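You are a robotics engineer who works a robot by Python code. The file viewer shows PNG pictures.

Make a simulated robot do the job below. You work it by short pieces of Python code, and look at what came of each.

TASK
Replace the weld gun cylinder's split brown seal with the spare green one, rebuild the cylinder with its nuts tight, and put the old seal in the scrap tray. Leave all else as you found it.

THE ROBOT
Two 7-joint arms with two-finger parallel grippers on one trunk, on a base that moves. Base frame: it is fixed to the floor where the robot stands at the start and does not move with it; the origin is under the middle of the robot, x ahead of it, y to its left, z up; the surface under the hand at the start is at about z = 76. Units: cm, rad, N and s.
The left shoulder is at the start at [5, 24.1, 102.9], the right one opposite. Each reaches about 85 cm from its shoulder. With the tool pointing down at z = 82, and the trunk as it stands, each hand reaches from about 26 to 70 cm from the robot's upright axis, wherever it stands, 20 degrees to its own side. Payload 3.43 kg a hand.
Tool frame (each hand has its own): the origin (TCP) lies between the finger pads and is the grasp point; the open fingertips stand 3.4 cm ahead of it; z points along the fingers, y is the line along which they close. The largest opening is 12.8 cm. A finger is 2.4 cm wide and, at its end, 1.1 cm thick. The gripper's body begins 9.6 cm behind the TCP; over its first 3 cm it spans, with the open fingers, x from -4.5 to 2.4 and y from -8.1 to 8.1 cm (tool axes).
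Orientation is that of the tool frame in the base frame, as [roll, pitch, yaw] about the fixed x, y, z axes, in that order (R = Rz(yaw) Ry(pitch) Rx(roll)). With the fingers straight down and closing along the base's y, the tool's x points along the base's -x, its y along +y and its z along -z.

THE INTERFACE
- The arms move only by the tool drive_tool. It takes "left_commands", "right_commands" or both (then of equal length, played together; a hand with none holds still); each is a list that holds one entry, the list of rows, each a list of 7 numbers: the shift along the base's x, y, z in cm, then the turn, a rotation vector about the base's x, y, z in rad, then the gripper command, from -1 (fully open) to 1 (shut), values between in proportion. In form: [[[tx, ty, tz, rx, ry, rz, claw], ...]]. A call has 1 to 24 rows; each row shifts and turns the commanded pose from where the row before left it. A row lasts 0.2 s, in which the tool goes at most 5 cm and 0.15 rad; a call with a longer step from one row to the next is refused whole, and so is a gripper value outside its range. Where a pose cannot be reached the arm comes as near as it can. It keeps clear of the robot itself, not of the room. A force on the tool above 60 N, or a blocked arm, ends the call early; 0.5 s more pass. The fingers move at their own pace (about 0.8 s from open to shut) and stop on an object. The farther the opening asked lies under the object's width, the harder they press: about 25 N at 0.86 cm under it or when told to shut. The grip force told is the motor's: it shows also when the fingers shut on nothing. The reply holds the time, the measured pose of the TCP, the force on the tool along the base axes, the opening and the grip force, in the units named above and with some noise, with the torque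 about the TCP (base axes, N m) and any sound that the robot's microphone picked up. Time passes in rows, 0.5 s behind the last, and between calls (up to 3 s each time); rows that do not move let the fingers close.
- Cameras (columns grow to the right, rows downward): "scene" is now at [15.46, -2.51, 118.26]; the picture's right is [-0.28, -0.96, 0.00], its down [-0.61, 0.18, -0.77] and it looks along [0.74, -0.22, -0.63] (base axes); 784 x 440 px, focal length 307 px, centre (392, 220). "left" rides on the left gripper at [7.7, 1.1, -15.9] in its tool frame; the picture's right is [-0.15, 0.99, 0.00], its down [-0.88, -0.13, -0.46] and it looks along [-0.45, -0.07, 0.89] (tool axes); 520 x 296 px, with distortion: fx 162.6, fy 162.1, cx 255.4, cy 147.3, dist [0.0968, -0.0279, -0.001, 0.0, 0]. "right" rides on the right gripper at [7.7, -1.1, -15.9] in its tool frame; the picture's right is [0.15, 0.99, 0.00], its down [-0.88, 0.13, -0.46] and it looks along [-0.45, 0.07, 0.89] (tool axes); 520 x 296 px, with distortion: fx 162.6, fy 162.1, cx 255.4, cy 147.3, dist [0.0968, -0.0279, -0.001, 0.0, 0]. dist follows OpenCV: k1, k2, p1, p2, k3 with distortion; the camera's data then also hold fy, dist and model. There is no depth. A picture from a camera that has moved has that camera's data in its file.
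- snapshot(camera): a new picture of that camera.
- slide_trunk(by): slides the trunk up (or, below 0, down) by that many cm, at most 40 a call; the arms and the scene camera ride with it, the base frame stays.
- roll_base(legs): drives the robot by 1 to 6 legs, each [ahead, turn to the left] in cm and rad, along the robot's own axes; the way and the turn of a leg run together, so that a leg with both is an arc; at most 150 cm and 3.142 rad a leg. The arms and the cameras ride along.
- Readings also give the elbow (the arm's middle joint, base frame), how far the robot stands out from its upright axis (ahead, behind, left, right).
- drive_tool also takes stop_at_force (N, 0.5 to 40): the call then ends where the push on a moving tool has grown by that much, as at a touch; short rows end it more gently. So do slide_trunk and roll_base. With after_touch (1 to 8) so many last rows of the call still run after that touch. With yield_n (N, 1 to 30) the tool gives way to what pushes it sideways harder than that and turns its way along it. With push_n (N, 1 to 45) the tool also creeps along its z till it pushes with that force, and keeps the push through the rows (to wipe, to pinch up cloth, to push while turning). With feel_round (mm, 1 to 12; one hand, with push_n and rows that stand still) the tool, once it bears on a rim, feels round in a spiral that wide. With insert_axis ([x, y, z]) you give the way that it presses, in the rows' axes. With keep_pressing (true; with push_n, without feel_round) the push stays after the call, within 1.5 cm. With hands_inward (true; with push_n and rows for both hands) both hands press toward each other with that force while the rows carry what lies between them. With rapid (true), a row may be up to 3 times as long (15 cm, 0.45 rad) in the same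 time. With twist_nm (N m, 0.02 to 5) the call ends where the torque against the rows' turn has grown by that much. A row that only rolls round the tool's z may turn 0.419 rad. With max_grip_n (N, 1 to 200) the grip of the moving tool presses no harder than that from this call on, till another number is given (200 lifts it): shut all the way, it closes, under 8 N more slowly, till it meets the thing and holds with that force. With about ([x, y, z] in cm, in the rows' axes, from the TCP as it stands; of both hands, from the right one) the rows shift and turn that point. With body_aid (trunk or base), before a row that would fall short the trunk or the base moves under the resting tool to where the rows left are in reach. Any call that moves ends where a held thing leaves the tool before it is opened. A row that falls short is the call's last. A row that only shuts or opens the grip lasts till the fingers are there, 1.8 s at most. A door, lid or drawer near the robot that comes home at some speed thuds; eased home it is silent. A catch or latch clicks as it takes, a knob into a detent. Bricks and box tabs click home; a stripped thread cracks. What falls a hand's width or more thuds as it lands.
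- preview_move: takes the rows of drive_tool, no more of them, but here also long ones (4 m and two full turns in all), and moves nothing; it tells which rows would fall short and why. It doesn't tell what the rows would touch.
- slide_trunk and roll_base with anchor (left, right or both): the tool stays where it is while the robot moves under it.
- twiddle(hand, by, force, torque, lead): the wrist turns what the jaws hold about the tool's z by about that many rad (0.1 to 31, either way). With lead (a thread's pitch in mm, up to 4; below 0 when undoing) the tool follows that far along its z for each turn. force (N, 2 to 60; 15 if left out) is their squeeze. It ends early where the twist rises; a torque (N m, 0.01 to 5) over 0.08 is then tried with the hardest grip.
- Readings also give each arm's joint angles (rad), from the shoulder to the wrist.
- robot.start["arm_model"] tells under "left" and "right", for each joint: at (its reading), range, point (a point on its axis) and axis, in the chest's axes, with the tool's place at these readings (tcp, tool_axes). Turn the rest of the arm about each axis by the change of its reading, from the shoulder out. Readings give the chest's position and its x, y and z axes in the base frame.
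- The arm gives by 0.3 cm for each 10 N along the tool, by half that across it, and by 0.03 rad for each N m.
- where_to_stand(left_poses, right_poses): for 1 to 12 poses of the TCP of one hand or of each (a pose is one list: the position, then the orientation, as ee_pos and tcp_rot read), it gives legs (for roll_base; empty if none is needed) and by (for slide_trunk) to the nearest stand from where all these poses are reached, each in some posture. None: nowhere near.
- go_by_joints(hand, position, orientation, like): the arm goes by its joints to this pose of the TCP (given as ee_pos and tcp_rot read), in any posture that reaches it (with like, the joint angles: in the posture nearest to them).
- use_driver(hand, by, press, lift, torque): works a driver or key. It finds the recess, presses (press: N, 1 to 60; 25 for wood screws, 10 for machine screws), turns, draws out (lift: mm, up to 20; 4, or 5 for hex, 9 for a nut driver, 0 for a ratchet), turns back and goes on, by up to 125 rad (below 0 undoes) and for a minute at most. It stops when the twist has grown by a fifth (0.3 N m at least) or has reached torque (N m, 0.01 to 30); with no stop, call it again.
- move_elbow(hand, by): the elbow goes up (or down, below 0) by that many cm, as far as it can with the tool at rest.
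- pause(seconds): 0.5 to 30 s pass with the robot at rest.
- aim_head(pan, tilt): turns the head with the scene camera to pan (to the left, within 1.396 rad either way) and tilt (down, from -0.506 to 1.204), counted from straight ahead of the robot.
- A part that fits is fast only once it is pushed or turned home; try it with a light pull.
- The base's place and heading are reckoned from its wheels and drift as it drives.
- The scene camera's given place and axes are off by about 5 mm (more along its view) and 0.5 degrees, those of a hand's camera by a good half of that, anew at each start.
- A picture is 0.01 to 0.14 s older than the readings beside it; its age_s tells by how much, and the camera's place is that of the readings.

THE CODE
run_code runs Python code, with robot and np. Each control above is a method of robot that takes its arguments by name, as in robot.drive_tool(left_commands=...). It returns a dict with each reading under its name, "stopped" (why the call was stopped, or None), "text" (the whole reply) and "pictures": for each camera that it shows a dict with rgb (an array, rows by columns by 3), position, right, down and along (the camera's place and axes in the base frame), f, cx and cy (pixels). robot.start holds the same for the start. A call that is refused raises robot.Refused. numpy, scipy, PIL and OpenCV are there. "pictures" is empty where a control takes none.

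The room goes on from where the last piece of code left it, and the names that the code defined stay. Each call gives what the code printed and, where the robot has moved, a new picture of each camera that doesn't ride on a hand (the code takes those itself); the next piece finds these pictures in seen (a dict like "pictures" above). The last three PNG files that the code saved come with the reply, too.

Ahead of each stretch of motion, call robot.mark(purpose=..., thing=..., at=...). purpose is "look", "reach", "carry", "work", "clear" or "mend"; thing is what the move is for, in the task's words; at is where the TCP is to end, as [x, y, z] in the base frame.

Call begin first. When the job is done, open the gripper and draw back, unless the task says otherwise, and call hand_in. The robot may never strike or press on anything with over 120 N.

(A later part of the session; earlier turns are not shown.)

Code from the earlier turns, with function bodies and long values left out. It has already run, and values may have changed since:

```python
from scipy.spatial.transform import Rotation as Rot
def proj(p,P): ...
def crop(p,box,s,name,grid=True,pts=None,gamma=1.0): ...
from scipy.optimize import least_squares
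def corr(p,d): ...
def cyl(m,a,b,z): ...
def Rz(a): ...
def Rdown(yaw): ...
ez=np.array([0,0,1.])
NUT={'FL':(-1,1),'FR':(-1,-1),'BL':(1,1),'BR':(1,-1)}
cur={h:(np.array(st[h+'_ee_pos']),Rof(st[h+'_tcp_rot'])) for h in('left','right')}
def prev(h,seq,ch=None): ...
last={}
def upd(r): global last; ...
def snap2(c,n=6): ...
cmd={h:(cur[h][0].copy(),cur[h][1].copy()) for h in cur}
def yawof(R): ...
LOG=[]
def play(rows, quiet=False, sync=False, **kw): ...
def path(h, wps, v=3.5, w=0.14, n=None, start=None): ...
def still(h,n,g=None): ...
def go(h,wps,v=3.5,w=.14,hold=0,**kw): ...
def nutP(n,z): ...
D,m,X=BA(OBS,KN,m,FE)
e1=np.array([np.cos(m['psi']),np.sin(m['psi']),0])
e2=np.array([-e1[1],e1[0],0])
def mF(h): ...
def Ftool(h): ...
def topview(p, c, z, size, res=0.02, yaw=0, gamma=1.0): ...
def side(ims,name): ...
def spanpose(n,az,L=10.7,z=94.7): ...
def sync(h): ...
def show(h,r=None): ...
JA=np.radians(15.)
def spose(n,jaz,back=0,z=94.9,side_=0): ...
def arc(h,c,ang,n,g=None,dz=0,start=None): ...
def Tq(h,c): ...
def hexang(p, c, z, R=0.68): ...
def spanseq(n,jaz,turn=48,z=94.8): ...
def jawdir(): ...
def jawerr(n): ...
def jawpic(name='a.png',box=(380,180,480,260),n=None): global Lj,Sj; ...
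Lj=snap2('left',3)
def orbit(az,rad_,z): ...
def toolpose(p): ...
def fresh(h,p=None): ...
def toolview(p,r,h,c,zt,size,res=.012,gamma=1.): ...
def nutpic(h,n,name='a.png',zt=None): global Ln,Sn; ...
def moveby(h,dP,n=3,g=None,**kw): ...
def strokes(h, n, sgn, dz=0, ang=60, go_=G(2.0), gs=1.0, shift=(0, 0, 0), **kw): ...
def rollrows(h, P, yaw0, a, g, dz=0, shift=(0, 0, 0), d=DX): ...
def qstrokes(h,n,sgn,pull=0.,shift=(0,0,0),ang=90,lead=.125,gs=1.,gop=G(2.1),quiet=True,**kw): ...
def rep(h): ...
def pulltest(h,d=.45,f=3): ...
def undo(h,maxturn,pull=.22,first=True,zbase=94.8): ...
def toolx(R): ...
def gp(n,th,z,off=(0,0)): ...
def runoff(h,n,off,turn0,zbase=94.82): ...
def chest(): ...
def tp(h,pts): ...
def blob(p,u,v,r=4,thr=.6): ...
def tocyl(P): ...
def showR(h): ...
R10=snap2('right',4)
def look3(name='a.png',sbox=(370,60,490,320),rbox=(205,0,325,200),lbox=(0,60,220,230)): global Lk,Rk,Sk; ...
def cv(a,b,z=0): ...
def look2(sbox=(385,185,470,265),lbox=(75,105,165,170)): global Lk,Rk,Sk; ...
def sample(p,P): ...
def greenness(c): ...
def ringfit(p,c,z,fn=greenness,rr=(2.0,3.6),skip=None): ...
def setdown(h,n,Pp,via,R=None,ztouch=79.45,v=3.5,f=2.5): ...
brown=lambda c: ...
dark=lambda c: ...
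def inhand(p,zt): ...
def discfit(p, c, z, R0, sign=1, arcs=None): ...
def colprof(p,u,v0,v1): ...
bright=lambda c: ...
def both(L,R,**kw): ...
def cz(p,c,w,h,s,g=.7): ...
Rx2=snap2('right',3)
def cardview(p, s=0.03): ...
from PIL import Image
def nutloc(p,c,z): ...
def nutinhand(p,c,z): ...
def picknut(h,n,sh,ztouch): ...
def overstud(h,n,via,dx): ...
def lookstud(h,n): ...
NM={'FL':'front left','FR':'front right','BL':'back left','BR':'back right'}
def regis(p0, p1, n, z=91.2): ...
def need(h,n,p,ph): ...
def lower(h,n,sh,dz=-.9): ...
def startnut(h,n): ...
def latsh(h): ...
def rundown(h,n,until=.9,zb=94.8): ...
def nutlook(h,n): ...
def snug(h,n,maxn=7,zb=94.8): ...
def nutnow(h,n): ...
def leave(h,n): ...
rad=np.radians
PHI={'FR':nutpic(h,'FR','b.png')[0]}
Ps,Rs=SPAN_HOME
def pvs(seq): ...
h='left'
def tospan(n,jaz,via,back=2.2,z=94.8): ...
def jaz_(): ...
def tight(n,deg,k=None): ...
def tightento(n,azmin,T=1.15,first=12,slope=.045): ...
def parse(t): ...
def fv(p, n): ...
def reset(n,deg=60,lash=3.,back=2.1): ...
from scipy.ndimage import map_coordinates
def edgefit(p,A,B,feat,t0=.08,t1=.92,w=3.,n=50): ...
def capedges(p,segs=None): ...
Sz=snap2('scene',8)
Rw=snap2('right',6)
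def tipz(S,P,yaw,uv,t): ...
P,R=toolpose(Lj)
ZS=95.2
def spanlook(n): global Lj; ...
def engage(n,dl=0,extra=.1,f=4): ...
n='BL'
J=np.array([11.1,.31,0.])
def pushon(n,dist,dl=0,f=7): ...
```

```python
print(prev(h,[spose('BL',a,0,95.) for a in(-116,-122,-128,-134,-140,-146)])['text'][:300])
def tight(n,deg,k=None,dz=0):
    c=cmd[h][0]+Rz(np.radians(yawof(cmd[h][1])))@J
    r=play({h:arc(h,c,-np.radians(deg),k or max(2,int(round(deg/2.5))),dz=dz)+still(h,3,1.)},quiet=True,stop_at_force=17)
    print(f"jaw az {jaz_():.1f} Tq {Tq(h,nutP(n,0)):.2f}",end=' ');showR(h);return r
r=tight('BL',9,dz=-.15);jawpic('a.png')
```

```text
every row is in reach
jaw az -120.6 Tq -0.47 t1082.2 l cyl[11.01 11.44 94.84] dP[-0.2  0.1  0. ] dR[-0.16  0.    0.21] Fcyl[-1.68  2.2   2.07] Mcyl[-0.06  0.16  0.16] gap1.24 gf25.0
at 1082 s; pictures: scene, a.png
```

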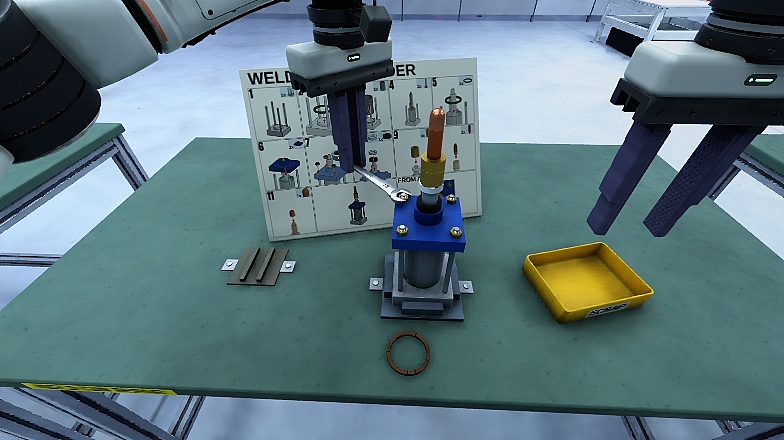

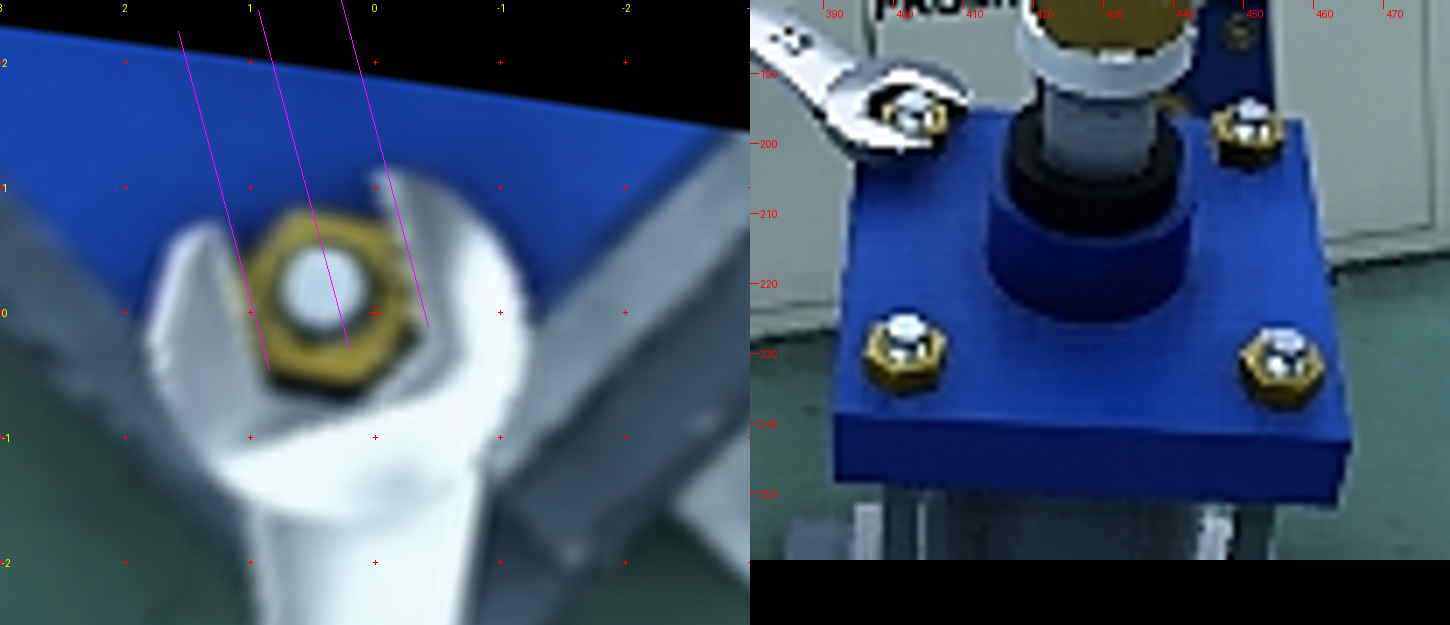

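```python
from scipy.ndimage import shift as shf
def match(I0,I1,c,w=5):
    g0=I0.astype(float)[...,0];g1=I1.astype(float)[...,0];u,v=c
    sl=(slice(v-w,v+w+1),slice(u-w,u+w+1))
    def f(x):
        Y,X=np.mgrid[sl];a=map_coordinates(g1,[Y+x[1],X+x[0]],order=3);b=g0[sl]
        return ((a-a.mean())/a.std()-(b-b.mean())/b.std()).ravel()
    return np.round(least_squares(f,[0.,0.]).x,2)
for nm,c in dict(FRtop=(219,136),BRtop=(295,146),FLtop=(229,116),BLtop=(282,123),capcornerL=(218,120),capfront=(255,160),white=(250,85),boss=(240,135)).items(): print(nm,match(R10['rgb'],Rx2['rgb'],c,4))
q=corr(R10,D['right'])
for n in NUT:
    c=nutP(n,92.1);p0=proj(q,c)[0];print(n,p0,'per cm a',proj(q,c+e1)[0]-p0,'b',proj(q,c+e2)[0]-p0,'z',proj(q,c+ez)[0]-p0)
```

```text
FRtop [0.44 0.1 ]
BRtop [0.01 0.19]
FLtop [ 0.24 -0.1 ]
BLtop [ 0.54 -0.93]
capcornerL [-0.02  0.03]
capfront [-0.43 -0.04]
white [-0.21 -0.25]
boss [0.02 0.1 ]
FL [229.51 115.83] per cm a [8.3 1.2] b [ 1.1  -2.25] z [ 0.56 -8.28]
FR [218.66 137.88] per cm a [11.88  1.55] b [ 2.21 -4.46] z [  0.47 -11.08]
BL [283.15 123.31] per cm a [7.96 1.06] b [-1.18 -2.51] z [ 1.88 -7.9 ]
BR [294.75 147.72] per cm a [11.28  1.44] b [-2.35 -4.91] z [  3.03 -10.4 ]
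at 1082 s; pictures: none, as the robot has not moved
```

```python
c=cmd[h][0]+Rz(np.radians(yawof(cmd[h][1])))@J
r=play({h:arc(h,c,rad(3.2),2)+[[0,0,-.1,0,0,0,1.]]*2+still(h,2,1.)},quiet=True);print(Tq(h,nutP(n,0)));showR(h);spanlook('BL')
```

```text
0.031077665236493416
t1083.8 l cyl[10.6  11.71 94.73] dP[-0.16 -0.05  0.09] dR[-0.29  0.03  0.16] Fcyl[-0.24  0.04 -0.24] Mcyl[ 0.    0.   -0.07] gap1.24 gf24.9  
cam [10.53 11.74 94.88] jaw az -117.5 err [0.02 0.05]
at 1084 s; pictures: scene, a.png
```

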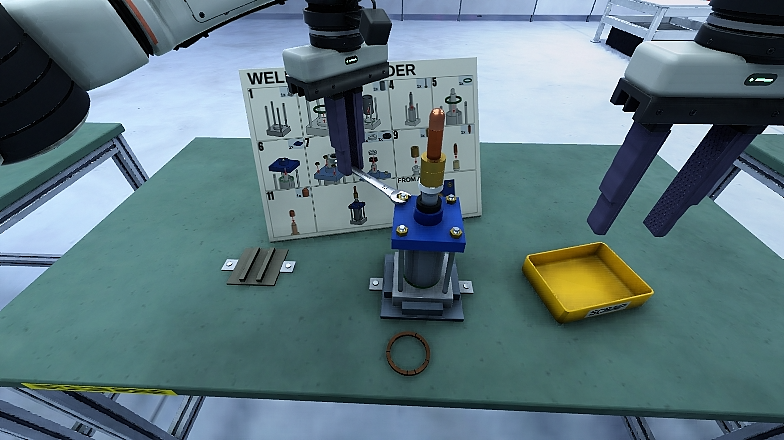

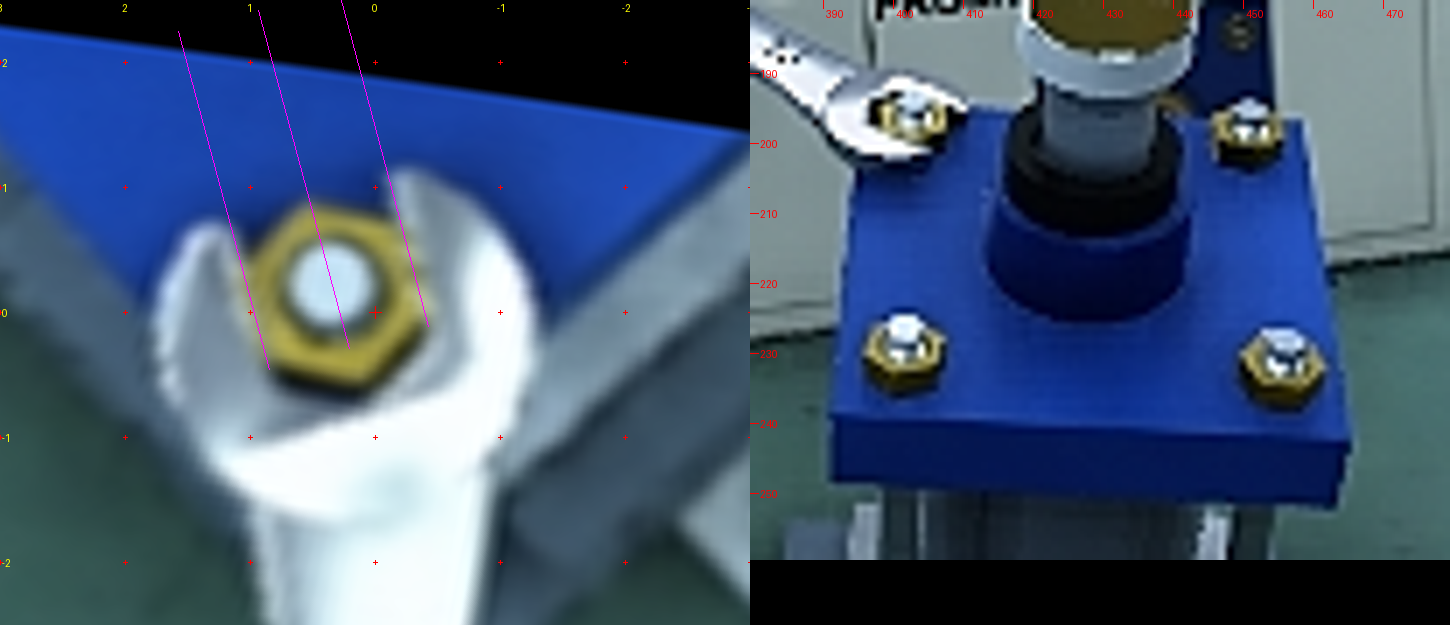

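```python
d,nrm=jawdir();play({h:[list(d*.08)+[0,0,0,1.]]},quiet=True)
print(tightento('BL',-146,first=10));jawpic('a.png')
```

```text
jaw az -127.2 Tq -0.44 t1086.4 l cyl[11.91 10.46 94.74] dP[-0.16  0.17  0.1 ] dR[0.08 0.28 0.48] Fcyl[-0.72  3.23  0.63] Mcyl[0.01 0.03 0.11] gap1.24 gf25.3  
jaw az -136.9 Tq -0.55 t1088.0 l cyl[12.83  8.97 94.64] dP[-0.32  0.28  0.  ] dR[0.02 0.33 0.74] Fcyl[-1.06  2.92 -0.1 ] Mcyl[ 0.22 -0.01  0.21] gap1.25 gf24.8  
jaw az -146.0 Tq -0.64 t1089.6 l cyl[13.83  7.29 94.71] dP[-0.04  0.2   0.07] dR[0.05 0.02 0.71] Fcyl[0.59 4.19 1.27] Mcyl[0.05 0.19 0.22] gap1.25 gf24.9  
('end of stroke', [(np.float64(-117.49161668024487), np.float64(0.08288077621726038)), (np.float64(-127.17460341795584), np.float64(0.43944519528309656)), (np.float64(-136.91488593517983), np.float64(0.5484574130043289)), (np.float64(-146.0249148777599), np.float64(0.6373549202295994))])
at 1090 s; pictures: scene, a.png
```

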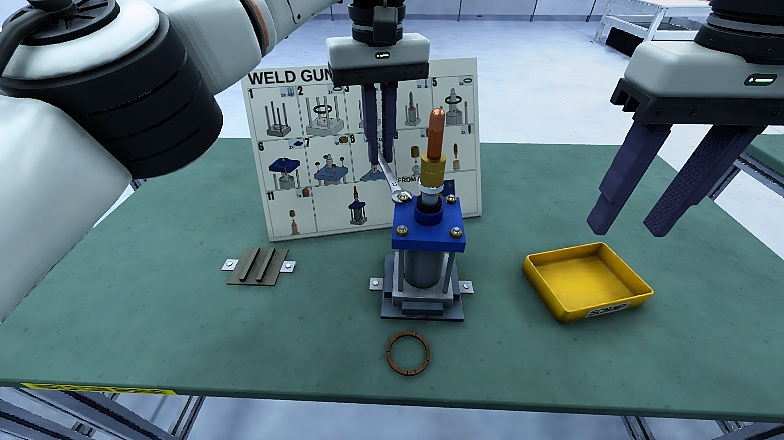

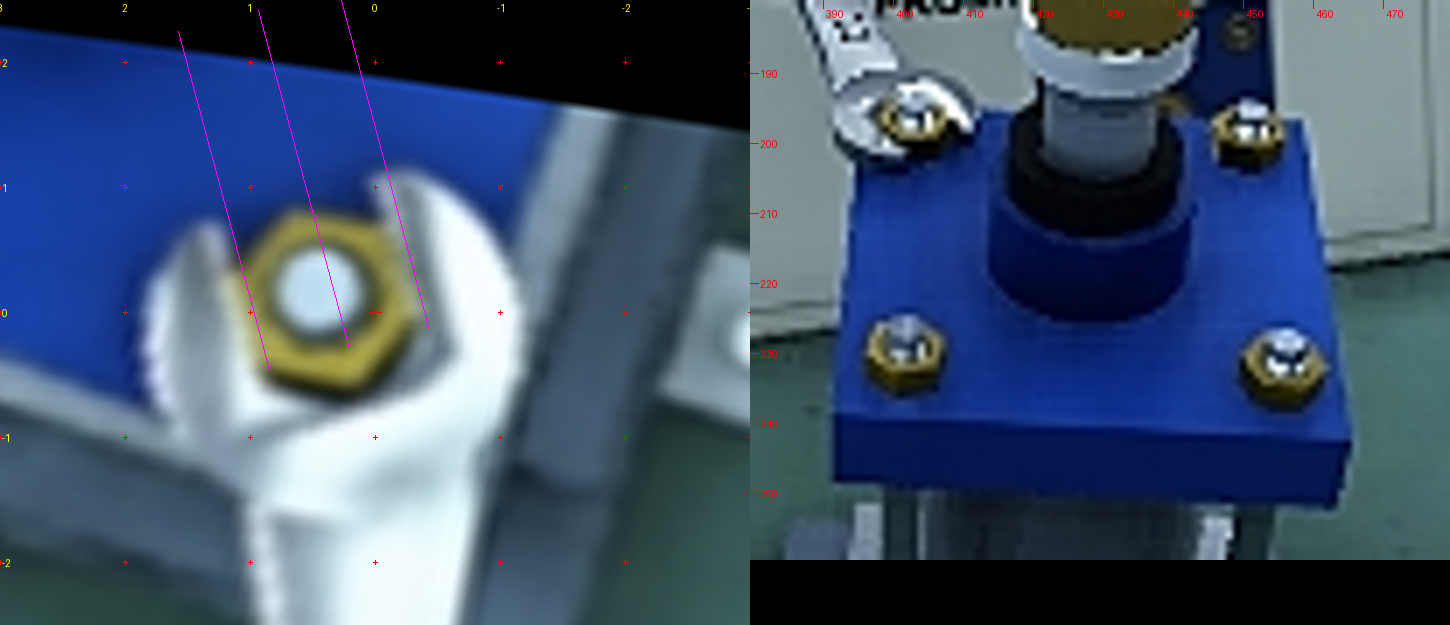

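```python
fresh(h)
for a in(-130,-140,-150,-160,-170):
    print(a,prev(h,[spose('BL',-140,2,97),spose('BR',-108,0,97),spose('BR',-108,0,94.9),spose('BR',(a-108)/2,0,94.9),spose('BR',a,0,94.9)])['text'][:330])
seq=[spose('BL',-140,2,97),spose('BL',-90,3,97),spose('FL',-50,3,97),spose('FL',-10,3,97)]
print(prev(h,seq+[spose('FR',a,0,94.9) for a in(13,0,-20,-40,-60)])['text'][:330])
print(prev(h,seq+[spose('FL',a,0,94.9) for a in(37,20,0,-20,-40,-60,-80,-100)])['text'][:330])
print(last['left_joint angles'],last['left_elbow'],last['chest position'])
```

```text
-130 left hand would fall short: row 1 (row 1: the arm would meet the robot's body; short by 1.4 cm and 0.052 rad; another posture of the arm reaches the last pose; with body_aid the robot looks for a place from which the rows are in reach)
-140 left hand would fall short: row 1, 5 (row 1: the arm would meet the robot's body; short by 1.4 cm and 0.052 rad; the last pose is in reach with the trunk moved by 10.0 cm; with body_aid the robot looks for a place from which the rows are in reach)
-150 left hand would fall short: row 1, 5 (row 1: the arm would meet the robot's body; short by 1.4 cm and 0.052 rad; no clear posture reaches the last pose from here; it does with the base 10.0 cm ahead and 0.0 to the left; it does with the tool turned by [-0.524, 0.0, 0.0] rad about the base axes; with body_aid the robot looks for 
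-160 left hand would fall short: row 1, 4, 5 (row 1: the arm would meet the robot's body; short by 1.4 cm and 0.052 rad; no clear posture reaches the last pose from here; it does with the base 10.0 cm ahead and 0.0 to the left; it does with the tool turned by [-0.087, -0.524, 0.0] rad about the base axes; with body_aid the robot look
-170 left hand would fall short: row 1, 4, 5 (row 1: the arm would meet the robot's body; short by 1.4 cm and 0.052 rad; no clear posture reaches the last pose from here; it does with the base 10.0 cm ahead and 0.0 to the left and the trunk moved by 15.0; it does with the tool turned by [-0.175, -0.489, 0.0] rad about the base axes; 
left hand would fall short: row 1 (row 1: the arm would meet the robot's body; short by 1.4 cm and 0.052 rad; another posture of the arm reaches the last pose; with body_aid the robot looks for a place from which the rows are in reach)
left hand would fall short: row 1 (row 1: the arm would meet the robot's body; short by 1.4 cm and 0.052 rad; another posture of the arm reaches the last pose; with body_aid the robot looks for a place from which the rows are in reach)
[1.845, -0.183, -1.564, 0.38, -1.433, 1.808, -2.271] [44.44, 8.5, 110.83] [7.7, -0.75, 102.76]
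at 1090 s; pictures: scene
```

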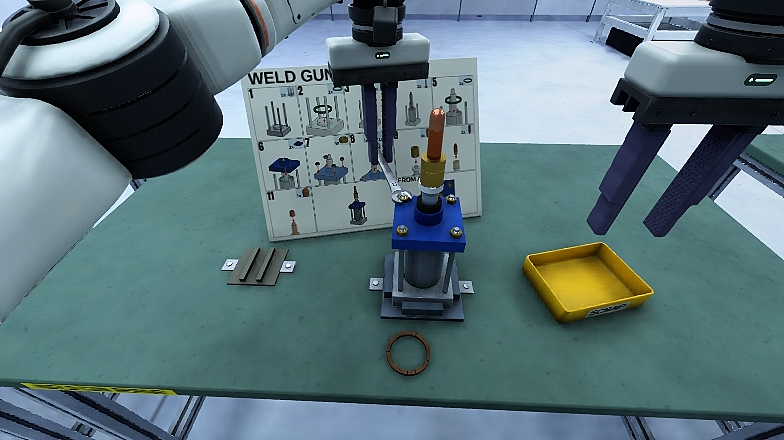

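```python
def pl(PR): P,R=PR;return [float(x) for x in P]+[float(x) for x in Rot.from_matrix(R).as_euler('xyz')]
need_=[spose('BR',-100,2.2,94.9),spose('BR',-130,0,94.9),spose('BR',-165,0,94.9),spose('BR',-162,2.2,94.9),spose('BL',-50,2.2,94.9),spose('BL',-120,0,94.9),spose('FR',13,2.2,94.9),spose('FR',-50,0,94.9),spose('FL',-20,2.2,94.9),spose('FL',-80,0,94.9)]
w=robot.where_to_stand(left_poses=[pl(x) for x in need_]);print(w['text'])
def prevat(h,seq,dx,dth,dz=0,dy=0):
    c0=np.array(last['chest position']);th=last['robot x, y, heading'][2]
    c1=c0+Rz(th)@[dx,dy,0]+[0,0,dz];Rb_=Rz(-dth)
    return prev(h,[(c0+Rb_@(P-c1),Rb_@R) for P,R in seq])['text']
sq=[spose('BL',-100,0,97),spose('BL',-50,2.2,97),spose('FL',-20,2.2,97),spose('FR',13,2.2,94.9),spose('FR',-50,0,94.9),spose('FL',-20,2.2,94.9),spose('FL',-80,0,94.9),spose('BL',-50,2.2,94.9),spose('BL',-120,0,94.9),spose('BR',-100,2.2,94.9),spose('BR',-130,0,94.9),spose('BR',-150,0,94.9),spose('BR',-165,0,94.9),spose('BR',-162,2.2,94.9)]
for dx,dth in((0,-.2),(0,-.3),(0,-.4),(0,-.5),(3,-.3),(3,-.4),(5,-.3)): print(dx,dth,prevat(h,sq,dx,dth)[:150])
print(last['stands out'],last['robot x, y, heading'])
Sw=snap2('scene',2);Image.fromarray(Sw['rgb'].astype(np.uint8)).resize((1568,880)).save('a.png')
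Image.fromarray(Rw['rgb'].astype(np.uint8)).resize((1040,592)).save('b.png')
```

```text
legs: [[0.0, -0.785], [10.61, 0.0], [0.0, 0.262]]
by: -10.0
0 -0.2 left hand would fall short: row 14 (row 14: the arm would meet the robot's body; short by 1.5 cm and 0.035 rad; the last pose is in reach with the tru
0 -0.3 every row is in reach
0 -0.4 every row is in reach
0 -0.5 every row is in reach
3 -0.3 every row is in reach
3 -0.4 every row is in reach
5 -0.3 every row is in reach
[64.1, 28.0, 30.0, 54.3] [7.66, -0.97, -0.205]
at 1090 s; pictures: scene, a.png, b.png
```

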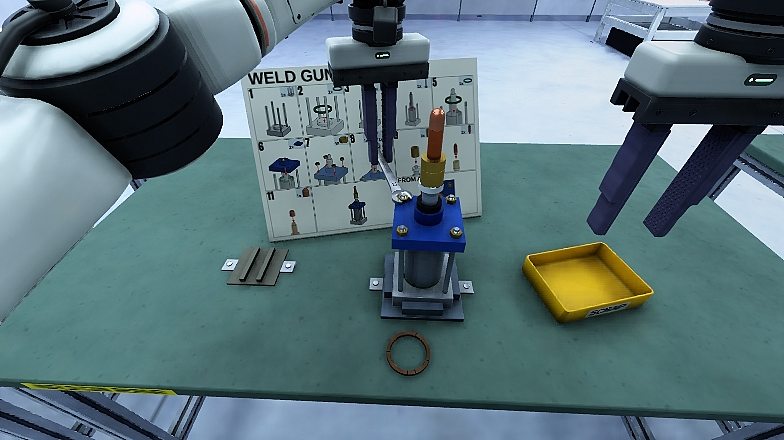

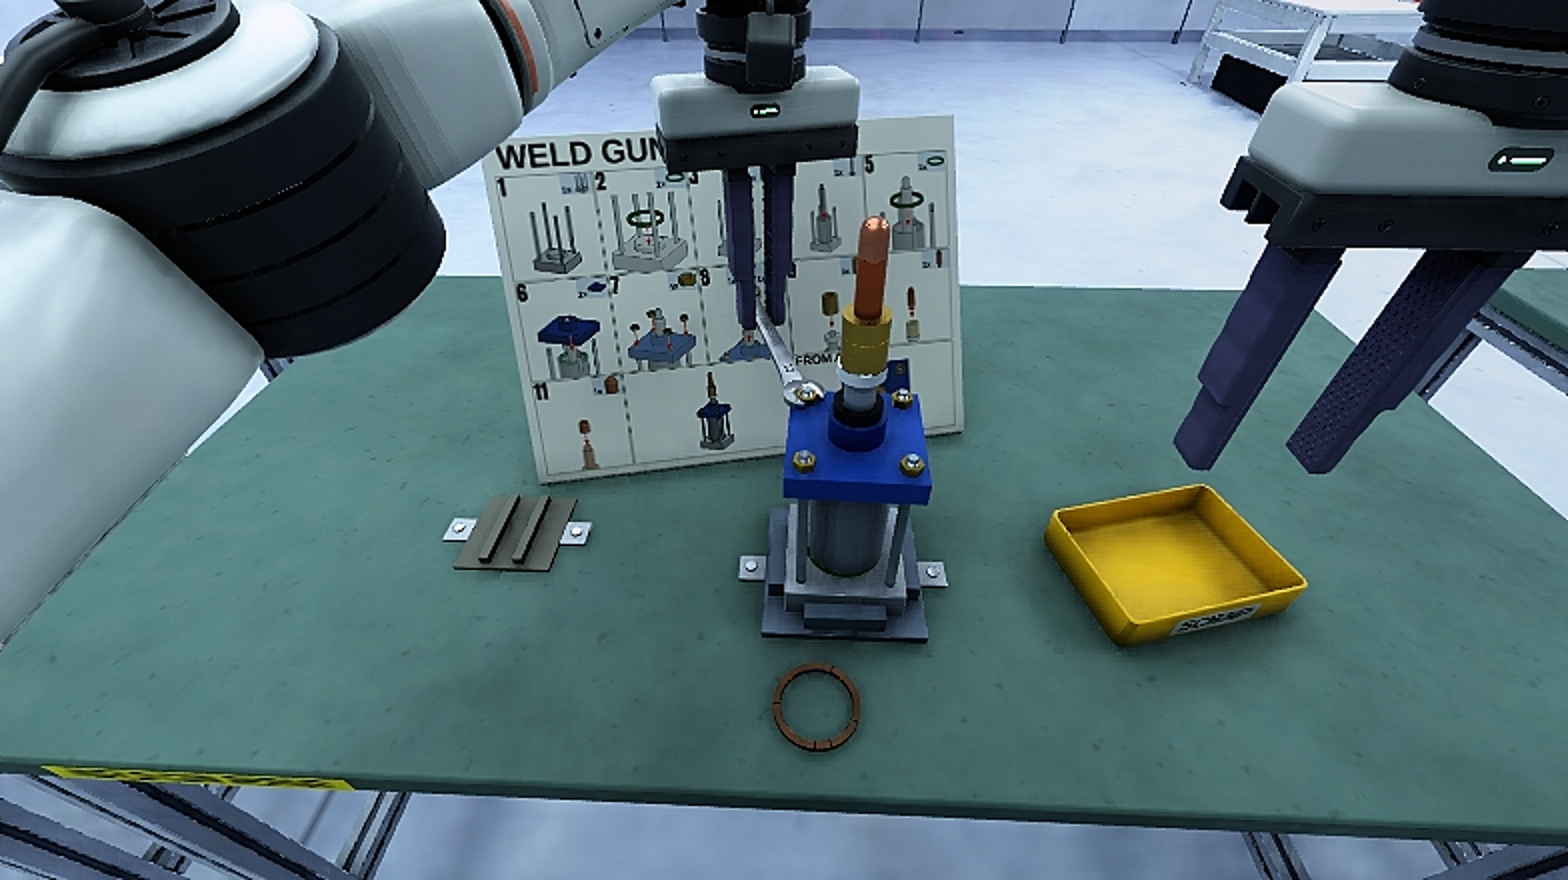

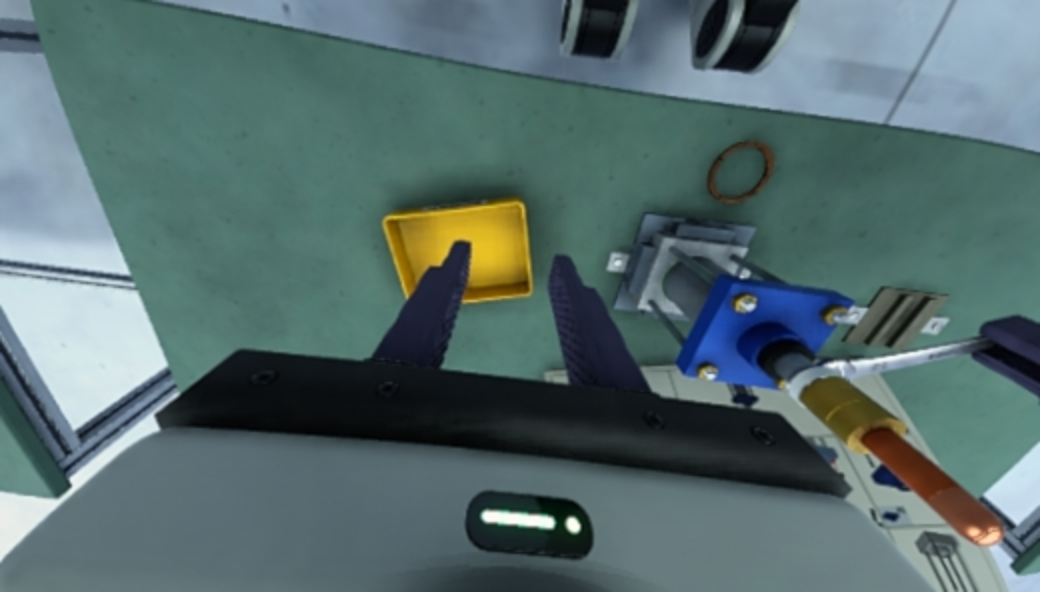

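```python
def cjaz(): return (yawof(cmd[h][1])+15-np.degrees(m['psi'])+180)%360-180
a0=cjaz();print(a0,jaz_())
c=cmd[h][0]+Rz(np.radians(yawof(cmd[h][1])))@J
rows=arc(h,c,rad(4.),2)
P1=cmd[h][0]+np.sum(np.array(rows)[:,:3],0);R1=Rz(rad(4))@cmd[h][1]
P2,R2=spose('BL',-120,.5,97.)
print(prev(h,[(P1,R1),(P1+[0,0,1.2],R1),(P2,R2)])['text'][:200])
print('right',prevat('right',[(cyl(m,-11.2,2,90),Rdown(rad(166))),(cyl(m,-11.2,2,79.6),Rdown(rad(166))),(np.array([46.2,-39.5,80]),Rdown(rad(166)))],0,-.33)[:200])
print('home',prevat('left',[spose('BL',-50,3,97),(np.array([68,19.3,88]),Rs),(Ps,Rs)],0,-.33)[:200])
```

```text
-146.73638688839247 -146.11351626009105
every row is in reach
right right hand would fall short: row 1, 2 (row 1: the arm would meet the other arm; short by 1.1 cm and 0.017 rad; another posture of the arm reaches the last pose; with body_aid the robot looks for a pla
home every row is in reach
at 1090 s; pictures: scene
```

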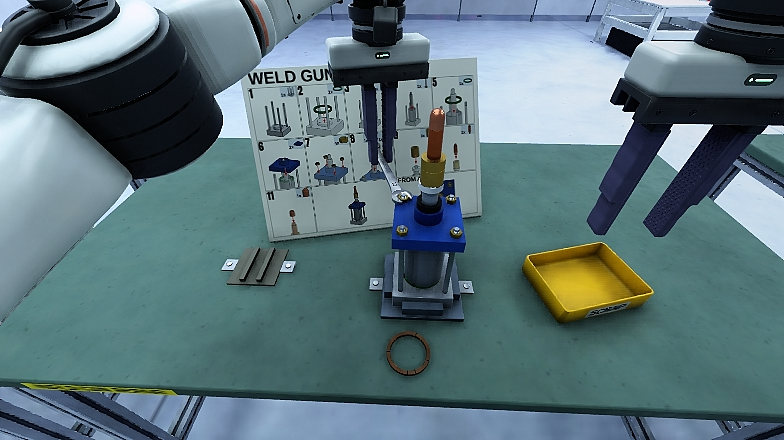

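```python
robot.mark(purpose='clear',thing='back left nut',at=[float(x) for x in P2])
rows=arc(h,c,rad(4.),2)+path(h,[(P1+[0,0,1.3],R1,1.),(P2,R2,1.)],v=2.,start=(P1,R1))
r=play({h:rows},quiet=True,stop_at_force=10);showR(h)
PHI['BL']=-143
if not r['stopped']:
    SB=snap2('scene',4);RB=snap2('right',3);LB=snap2('left',3)
    robot.mark(purpose='reach',thing='back right nut (a stand from which the spanner has a full stroke)',at=[float(x) for x in P2])
    r=upd(robot.roll_base(legs=[[0,-.33]],anchor='both'));LOG.append(r['text']);print(r['stopped'],r['robot x, y, heading'],r['chest position'],r['time_s'])
    showR('left');showR('right')
    SA=snap2('scene',4);RA=snap2('right',3);LA=snap2('left',3)
    side([topview(corr(p,D['scene']),cyl(m,0,0,0),91.15,(14,14),.025,m['psi']) for p in(SB,SA)],'a.png')
    side([topview(corr(p,D['left']),cyl(m,0,0,0),91.15,(14,14),.025,m['psi']) for p in(LB,LA)],'b.png')
```

```text
t1093.0 l cyl[11.13 11.86 97.09] dP[-0.06  0.05  0.09] dR[0.02 0.02 0.1 ] Fcyl[-0.73 -0.38 -0.9 ] Mcyl[ 0.04 -0.04 -0.01] gap1.24 gf25.3  
None [7.55, -0.77, -0.535] [7.7, -0.78, 102.75] 1096.6
t1096.6 l cyl[11.13 11.55 96.96] dP[-0.06 -0.26 -0.04] dR[-0.02 -0.02 -0.07] Fcyl[-0.92  0.39 -0.8 ] Mcyl[-0.    0.02  0.  ] gap1.24 gf25.1  
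t1096.6 r cyl[ -5.11 -21.15  97.94] dP[-0.11 -0.15 -0.06] dR[-0.15  0.   -0.24] Fcyl[-0.12 -0.34  0.3 ] Mcyl[ 0.03 -0.03 -0.01] gap5.06 gf0.0
at 1097 s; pictures: scene, a.png, b.png
```

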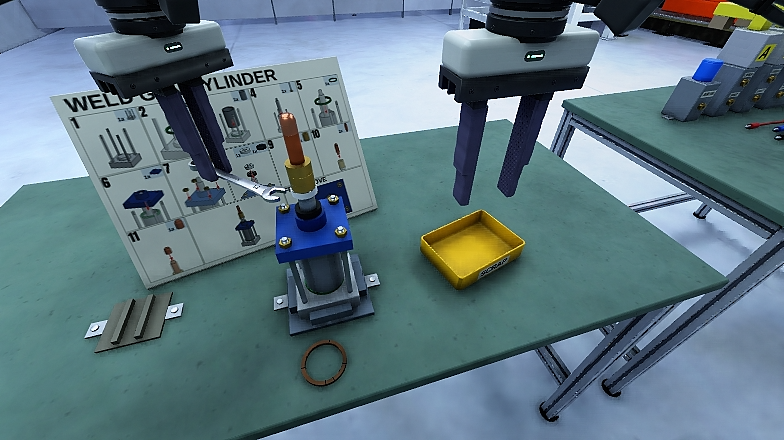

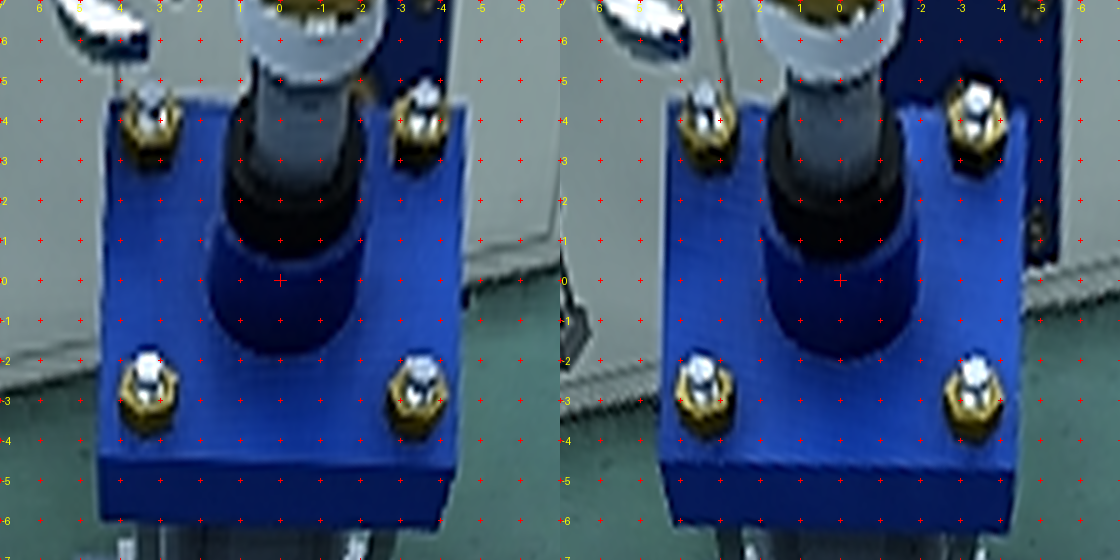

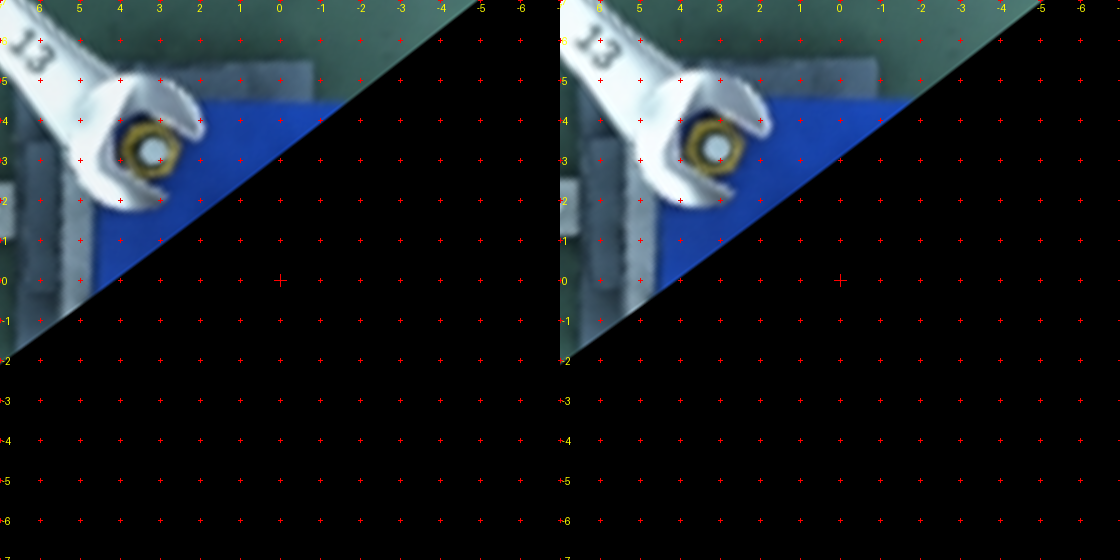

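```python
from PIL import ImageDraw
def jawpic(name='a.png',n=None):
    global Lj,Sj
    Lj=snap2('left',3);Sj=snap2('scene',2)
    I=toolview(Lj,last,'left',(11,0),3.05,(5,6),.008)[0];dr=ImageDraw.Draw(I)
    for off in(-.66,0,.66):
        pts=[J[:2]+t*np.array([np.cos(JA),np.sin(JA)])+off*np.array([-np.sin(JA),np.cos(JA)]) for t in(-.4,2.4)]
        dr.line([(375-p[1]/.008,312.5-(p[0]-11)/.008) for p in pts],fill=(255,0,255))
    P,R=toolpose(Lj);Ry=Rz(rad(yawof(R)));q=corr(Sj,D['scene']);jc=P+Ry@J;jc[2]=91.8
    u,v=proj(q,jc)[0].astype(int);box=(u-28,v-26,u+28,v+26);C=crop(Sj,box,12,None);dr=ImageDraw.Draw(C)
    for t in((12.17,-.2,0),(11.76,1.2,0)):
        W=P+Ry@np.array(t)
        for z,col in((91.85,(255,0,0)),(92.2,(0,255,0))):
            W[2]=z;x,y=(proj(q,W)[0]+.5-np.array(box[:2]))*12;dr.ellipse([x-3,y-3,x+3,y+3],fill=col)
    side([I,C],name)
def tospan(n,jaz,via,back=2.0,z=94.85):
    Pt,Rt=spose(n,jaz,back,z)
    wps=[(P,R,1.) for P,R in via]+[(spose(n,jaz,back+.5,z+1.3)[0],Rt,1.),(Pt,Rt,1.)]
    t=prev(h,[w[:2] for w in wps])['text']
    if not t.startswith('every'): print(t[:400]);return
    robot.mark(purpose='carry',thing='spanner to the '+NM[n]+' nut',at=[float(x) for x in spose(n,jaz,0,z)[0]])
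    r=go(h,wps,hold=2,quiet=True);showR(h)
    return spanlook(n)
tospan('FR',14,[spose('BL',-70,3,97),spose('FL',-40,3,97),spose('FL',-5,3.5,97)])
```

```text
t1101.0 l cyl[-16.33  -4.24  94.81] dP[ 0.02 -0.33 -0.04] dR[-0.21 -0.05 -0.4 ] Fcyl[-0.48  0.15 -1.  ] Mcyl[0.03 0.03 0.01] gap1.24 gf25.2  
cam [-16.23  -4.23  95.05] jaw az 13.6 err [1.98 0.43]
at 1101 s; pictures: scene, a.png
```

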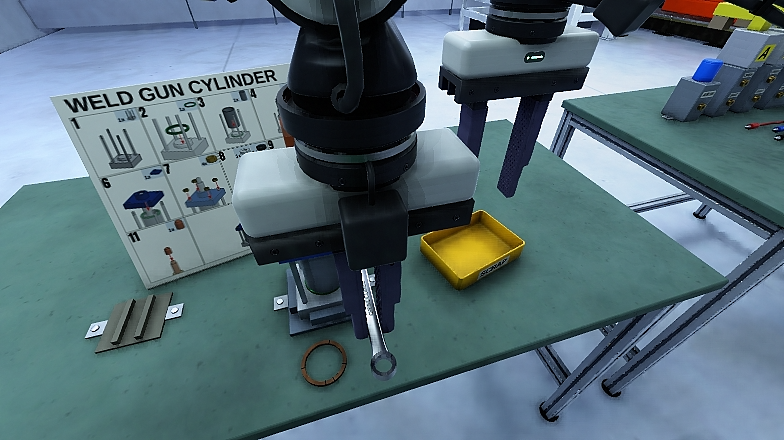

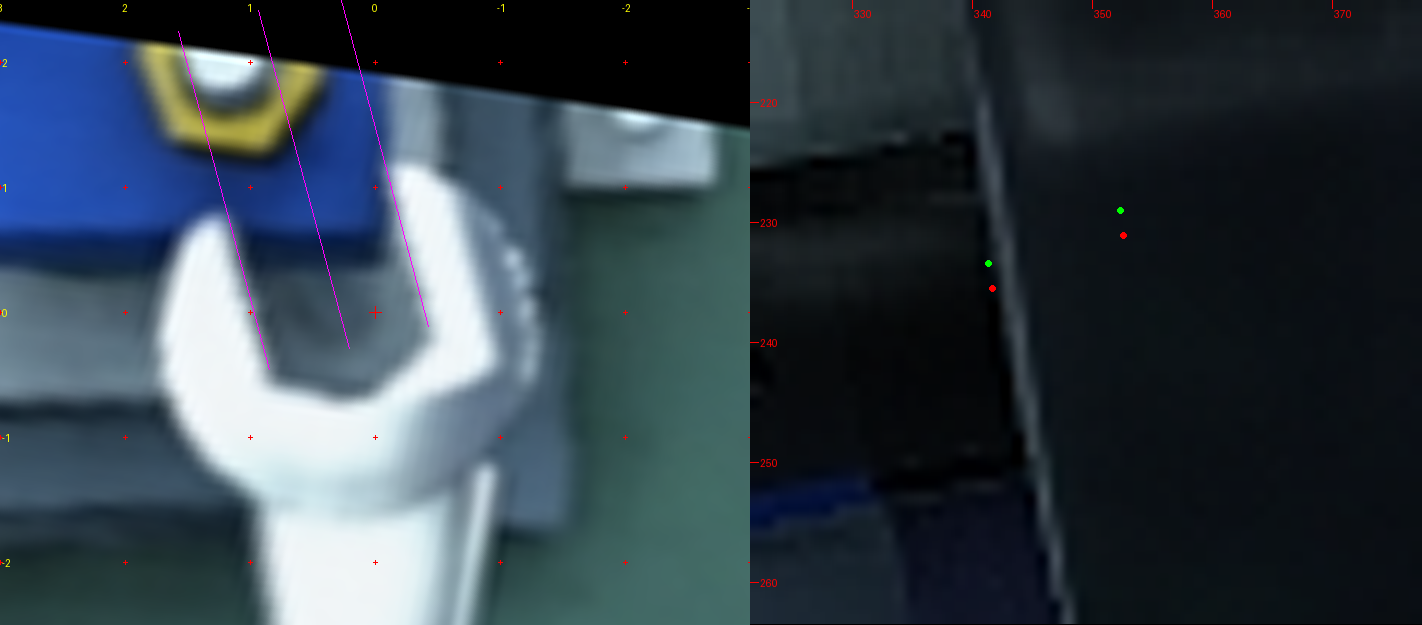

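```python
def nutfit(p,n):
    # the nut in the jaw's frame (ahead, left, angle), from the hand picture alone
    P,R=toolpose(p);zt=P[2]-91.8;res=.01
    e=Rz(-rad(yawof(R)))@(nutP(n,0)-P);c=e[:2]
    I=np.asarray(toolview(p,last,'left',tuple(c),zt,(1.99,1.99),res)[0]).astype(float);N=I.shape[0]
    from scipy.ndimage import binary_erosion
    valid=binary_erosion(I.sum(2)>8,iterations=9,border_value=1)&~((I[...,0]>200)&(I[...,1]<60))
    y=(I[...,0]+I[...,1])/2-I[...,2];w=np.clip((y+15)/(np.percentile(y[valid],92)+15),0,1)
    A,B=np.meshgrid((N/2-.5-np.arange(N))*res,(N/2-.5-np.arange(N))*res,indexing='ij')
    def f(x):
        a=A-x[0];b=B-x[1];d=np.max([a*np.cos(x[2]+np.pi/6+k*np.pi/3)+b*np.sin(x[2]+np.pi/6+k*np.pi/3) for k in range(6)],0)
        mod=x[3]/(1+np.exp((d-.66)/.035))/(1+np.exp((.43-np.hypot(a,b))/.04))
        return ((mod-w)*valid)[::2,::2].ravel()
    s=min((least_squares(f,[0,0,JA+t,1]) for t in(-.3,0,.3)),key=lambda s:s.cost).x
    out=Rz(-JA)@np.r_[c+s[:2]-J[:2],0];return out[0],out[1],(np.degrees(s[2]-JA)+30)%60-30
print(np.round(nutfit(Lj,'FR'),2))
```

```text
[2.1  0.32 8.21]
at 1101 s; pictures: none, as the robot has not moved
```

```python
ZS=94.9
def slideon(n,fit=None,f=7):
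    ah,lf,an=fit if fit is not None else nutfit(Lj,n)
    P,R=cmd[h];y=rad(yawof(R));N=P+Rz(y)@(J+Rz(JA)@[ah,lf,0]);y2=y+rad(an);d=np.array([np.cos(y2+JA),np.sin(y2+JA),0])
    dz=np.clip(ZS-toolpose(Lj)[0][2],-.2,.2);R2=Rz(rad(an))@R;b0=min(1.6,ah);P1=N-Rz(y2)@J-b0*d
    k=max(2,int(np.ceil(abs(an)/3)));rv=Rot.from_matrix(R2@R.T).as_rotvec()
    rows=[list((P1-P)/k)+list(rv/k)+[1.]]*k+[list(d*(b0+.05)/7+[0,0,dz/3*(i<3)])+[0,0,0,1.] for i in range(7)]
    r=play({h:rows},stop_at_force=f,quiet=True);showR(h);spanlook(n);ft=nutfit(Lj,n);print('nut in jaw',np.round(ft,2));return ft
n='FR'
robot.mark(purpose='work',thing='front right nut, with the spanner',at=[float(x) for x in spose(n,-45,0,94.8)[0]])
ft=slideon(n,(2.08,.33,7.))
```

```text
t1103.4 l cyl[-14.41  -4.59  94.68] dP[-0.14 -0.18 -0.02] dR[ 0.06 -0.28 -0.35] Fcyl[-0.26 -3.15 -1.  ] Mcyl[-0.07  0.18 -0.2 ] gap1.24 gf24.9  
cam [-14.32  -4.73  94.74] jaw az 20.7 err [0. 0.]
nut in jaw [-0.09 -0.05  0.27]
at 1103 s; pictures: scene, a.png
```

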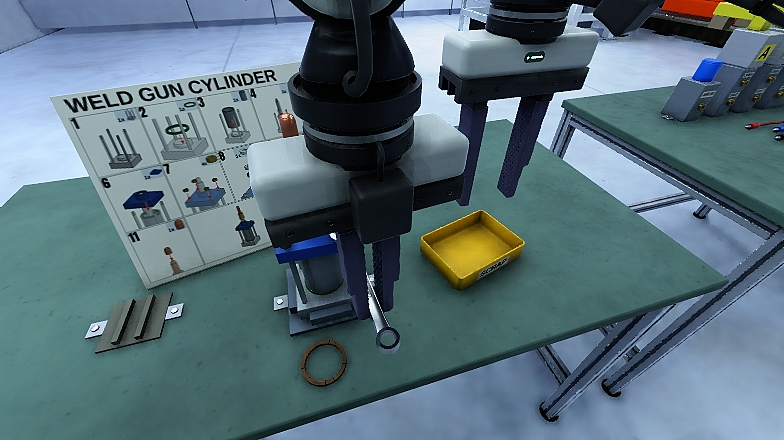

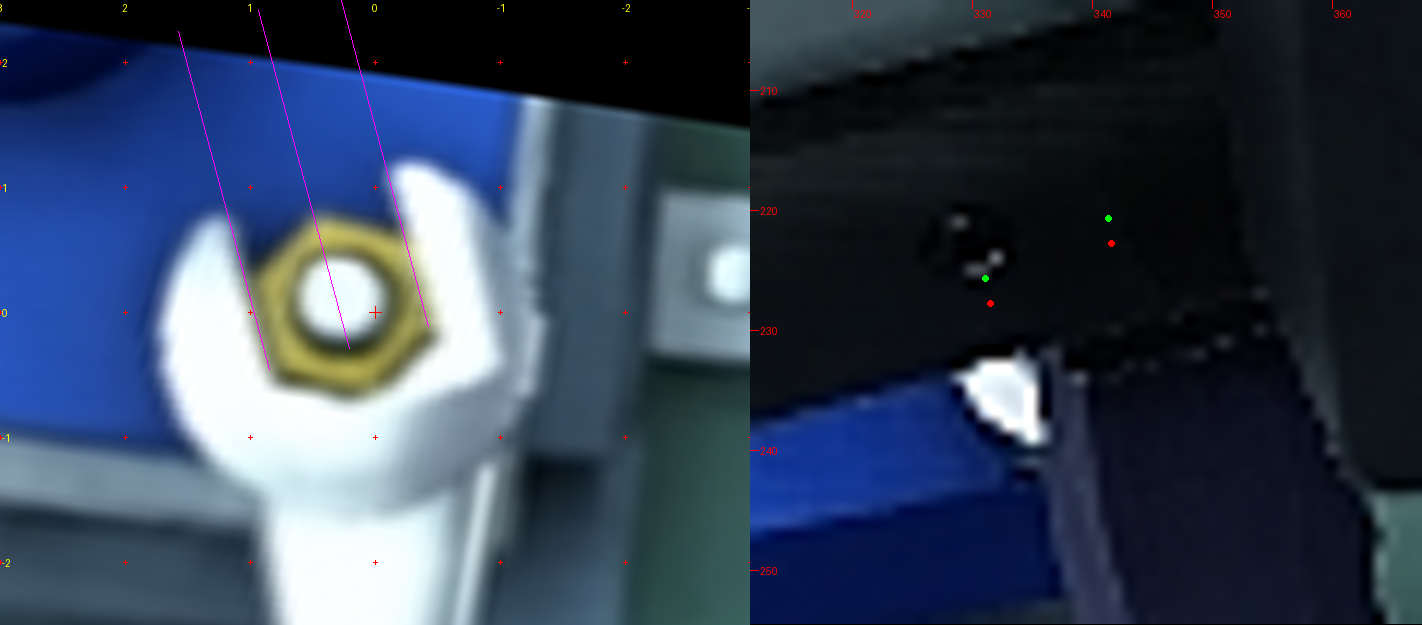

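```python
def tightento(n,azmin,T=1.15,first=16,slope=.03):
    hist=[(jaz_(),0.)]
    while True:
        a,t=hist[-1]
        if t>=T: return 'tight',np.round(hist,2).tolist()
        if a-azmin<1.5: return 'end of stroke',np.round(hist,2).tolist()
        step=float(np.clip(min((T+.15-t)/slope,a-azmin,first),2,first))
        r=tight(n,step)
        if r['stopped']: return 'stopped',np.round(hist,2).tolist()
        hist.append((jaz_(),-Tq(h,nutP(n,0))))
print(tightento('FR',-56));spanlook('FR')
```

```text
jaw az 6.1 Tq -2.16 t1105.4 l cyl[-14.37  -1.93  94.79] dP[-0.12 -0.6   0.09] dR[-1.03  0.29  1.1 ] Fcyl[ -3.51 -14.08  -2.46] Mcyl[-0.41  0.02  0.55] gap1.25 gf25.8  
('tight', [[20.75, 0.0], [6.1, 2.16]])
cam [-14.47  -2.08  94.97] jaw az 6.1 err [0.17 0.16]
at 1105 s; pictures: scene, a.png
```

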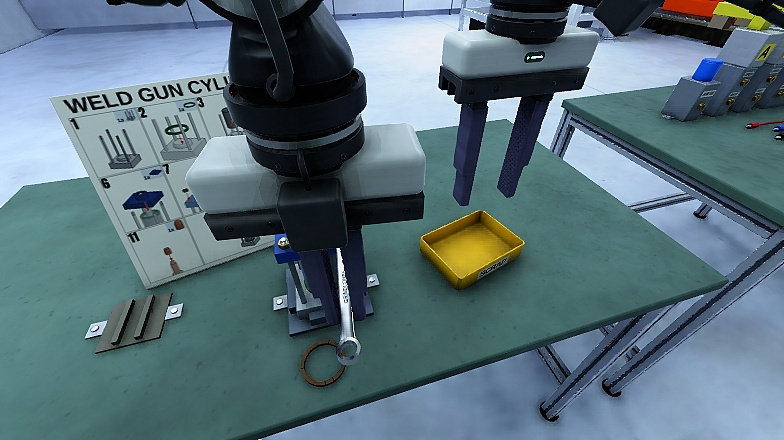

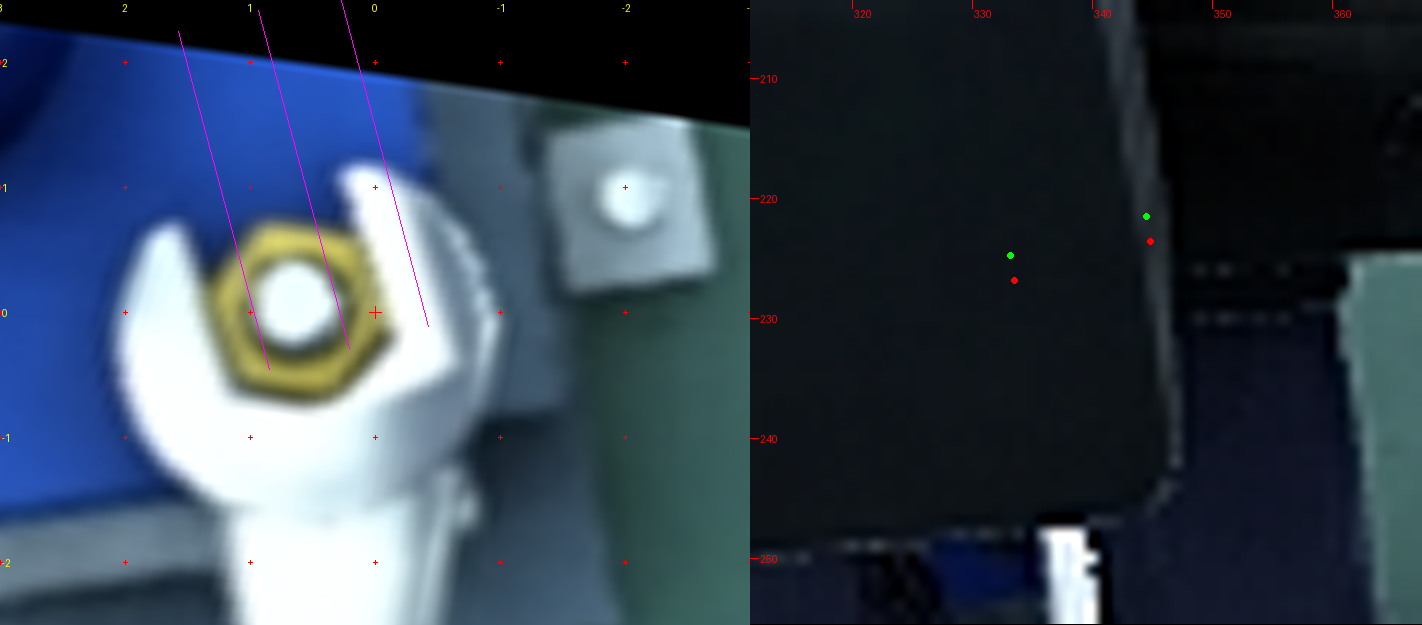

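```python
def phi(n):
    ft=nutfit(Lj,n);return round(jaz_()+ft[2],1),np.round(ft,2)
print(phi('FR'),cjaz())
r=tight('FR',-(15.7-cjaz()),4);spanlook('FR');print(phi('FR'))
```

```text
(np.float64(11.2), array([0.01, 0.32, 5.05])) 5.0
jaw az 15.0 Tq 0.39 t1107.0 l cyl[-14.41  -3.56  94.77] dP[-0.06 -0.16  0.07] dR[ 0.21 -0.11 -0.67] Fcyl[-1.73  1.57  0.73] Mcyl[-0.06 -0.06 -0.21] gap1.24 gf25.1  
cam [-14.44  -3.53  94.82] jaw az 15.1 err [ 0.   -0.11]
(np.float64(12.1), array([-0.08, -0.09, -2.98]))
at 1107 s; pictures: scene, a.png
```

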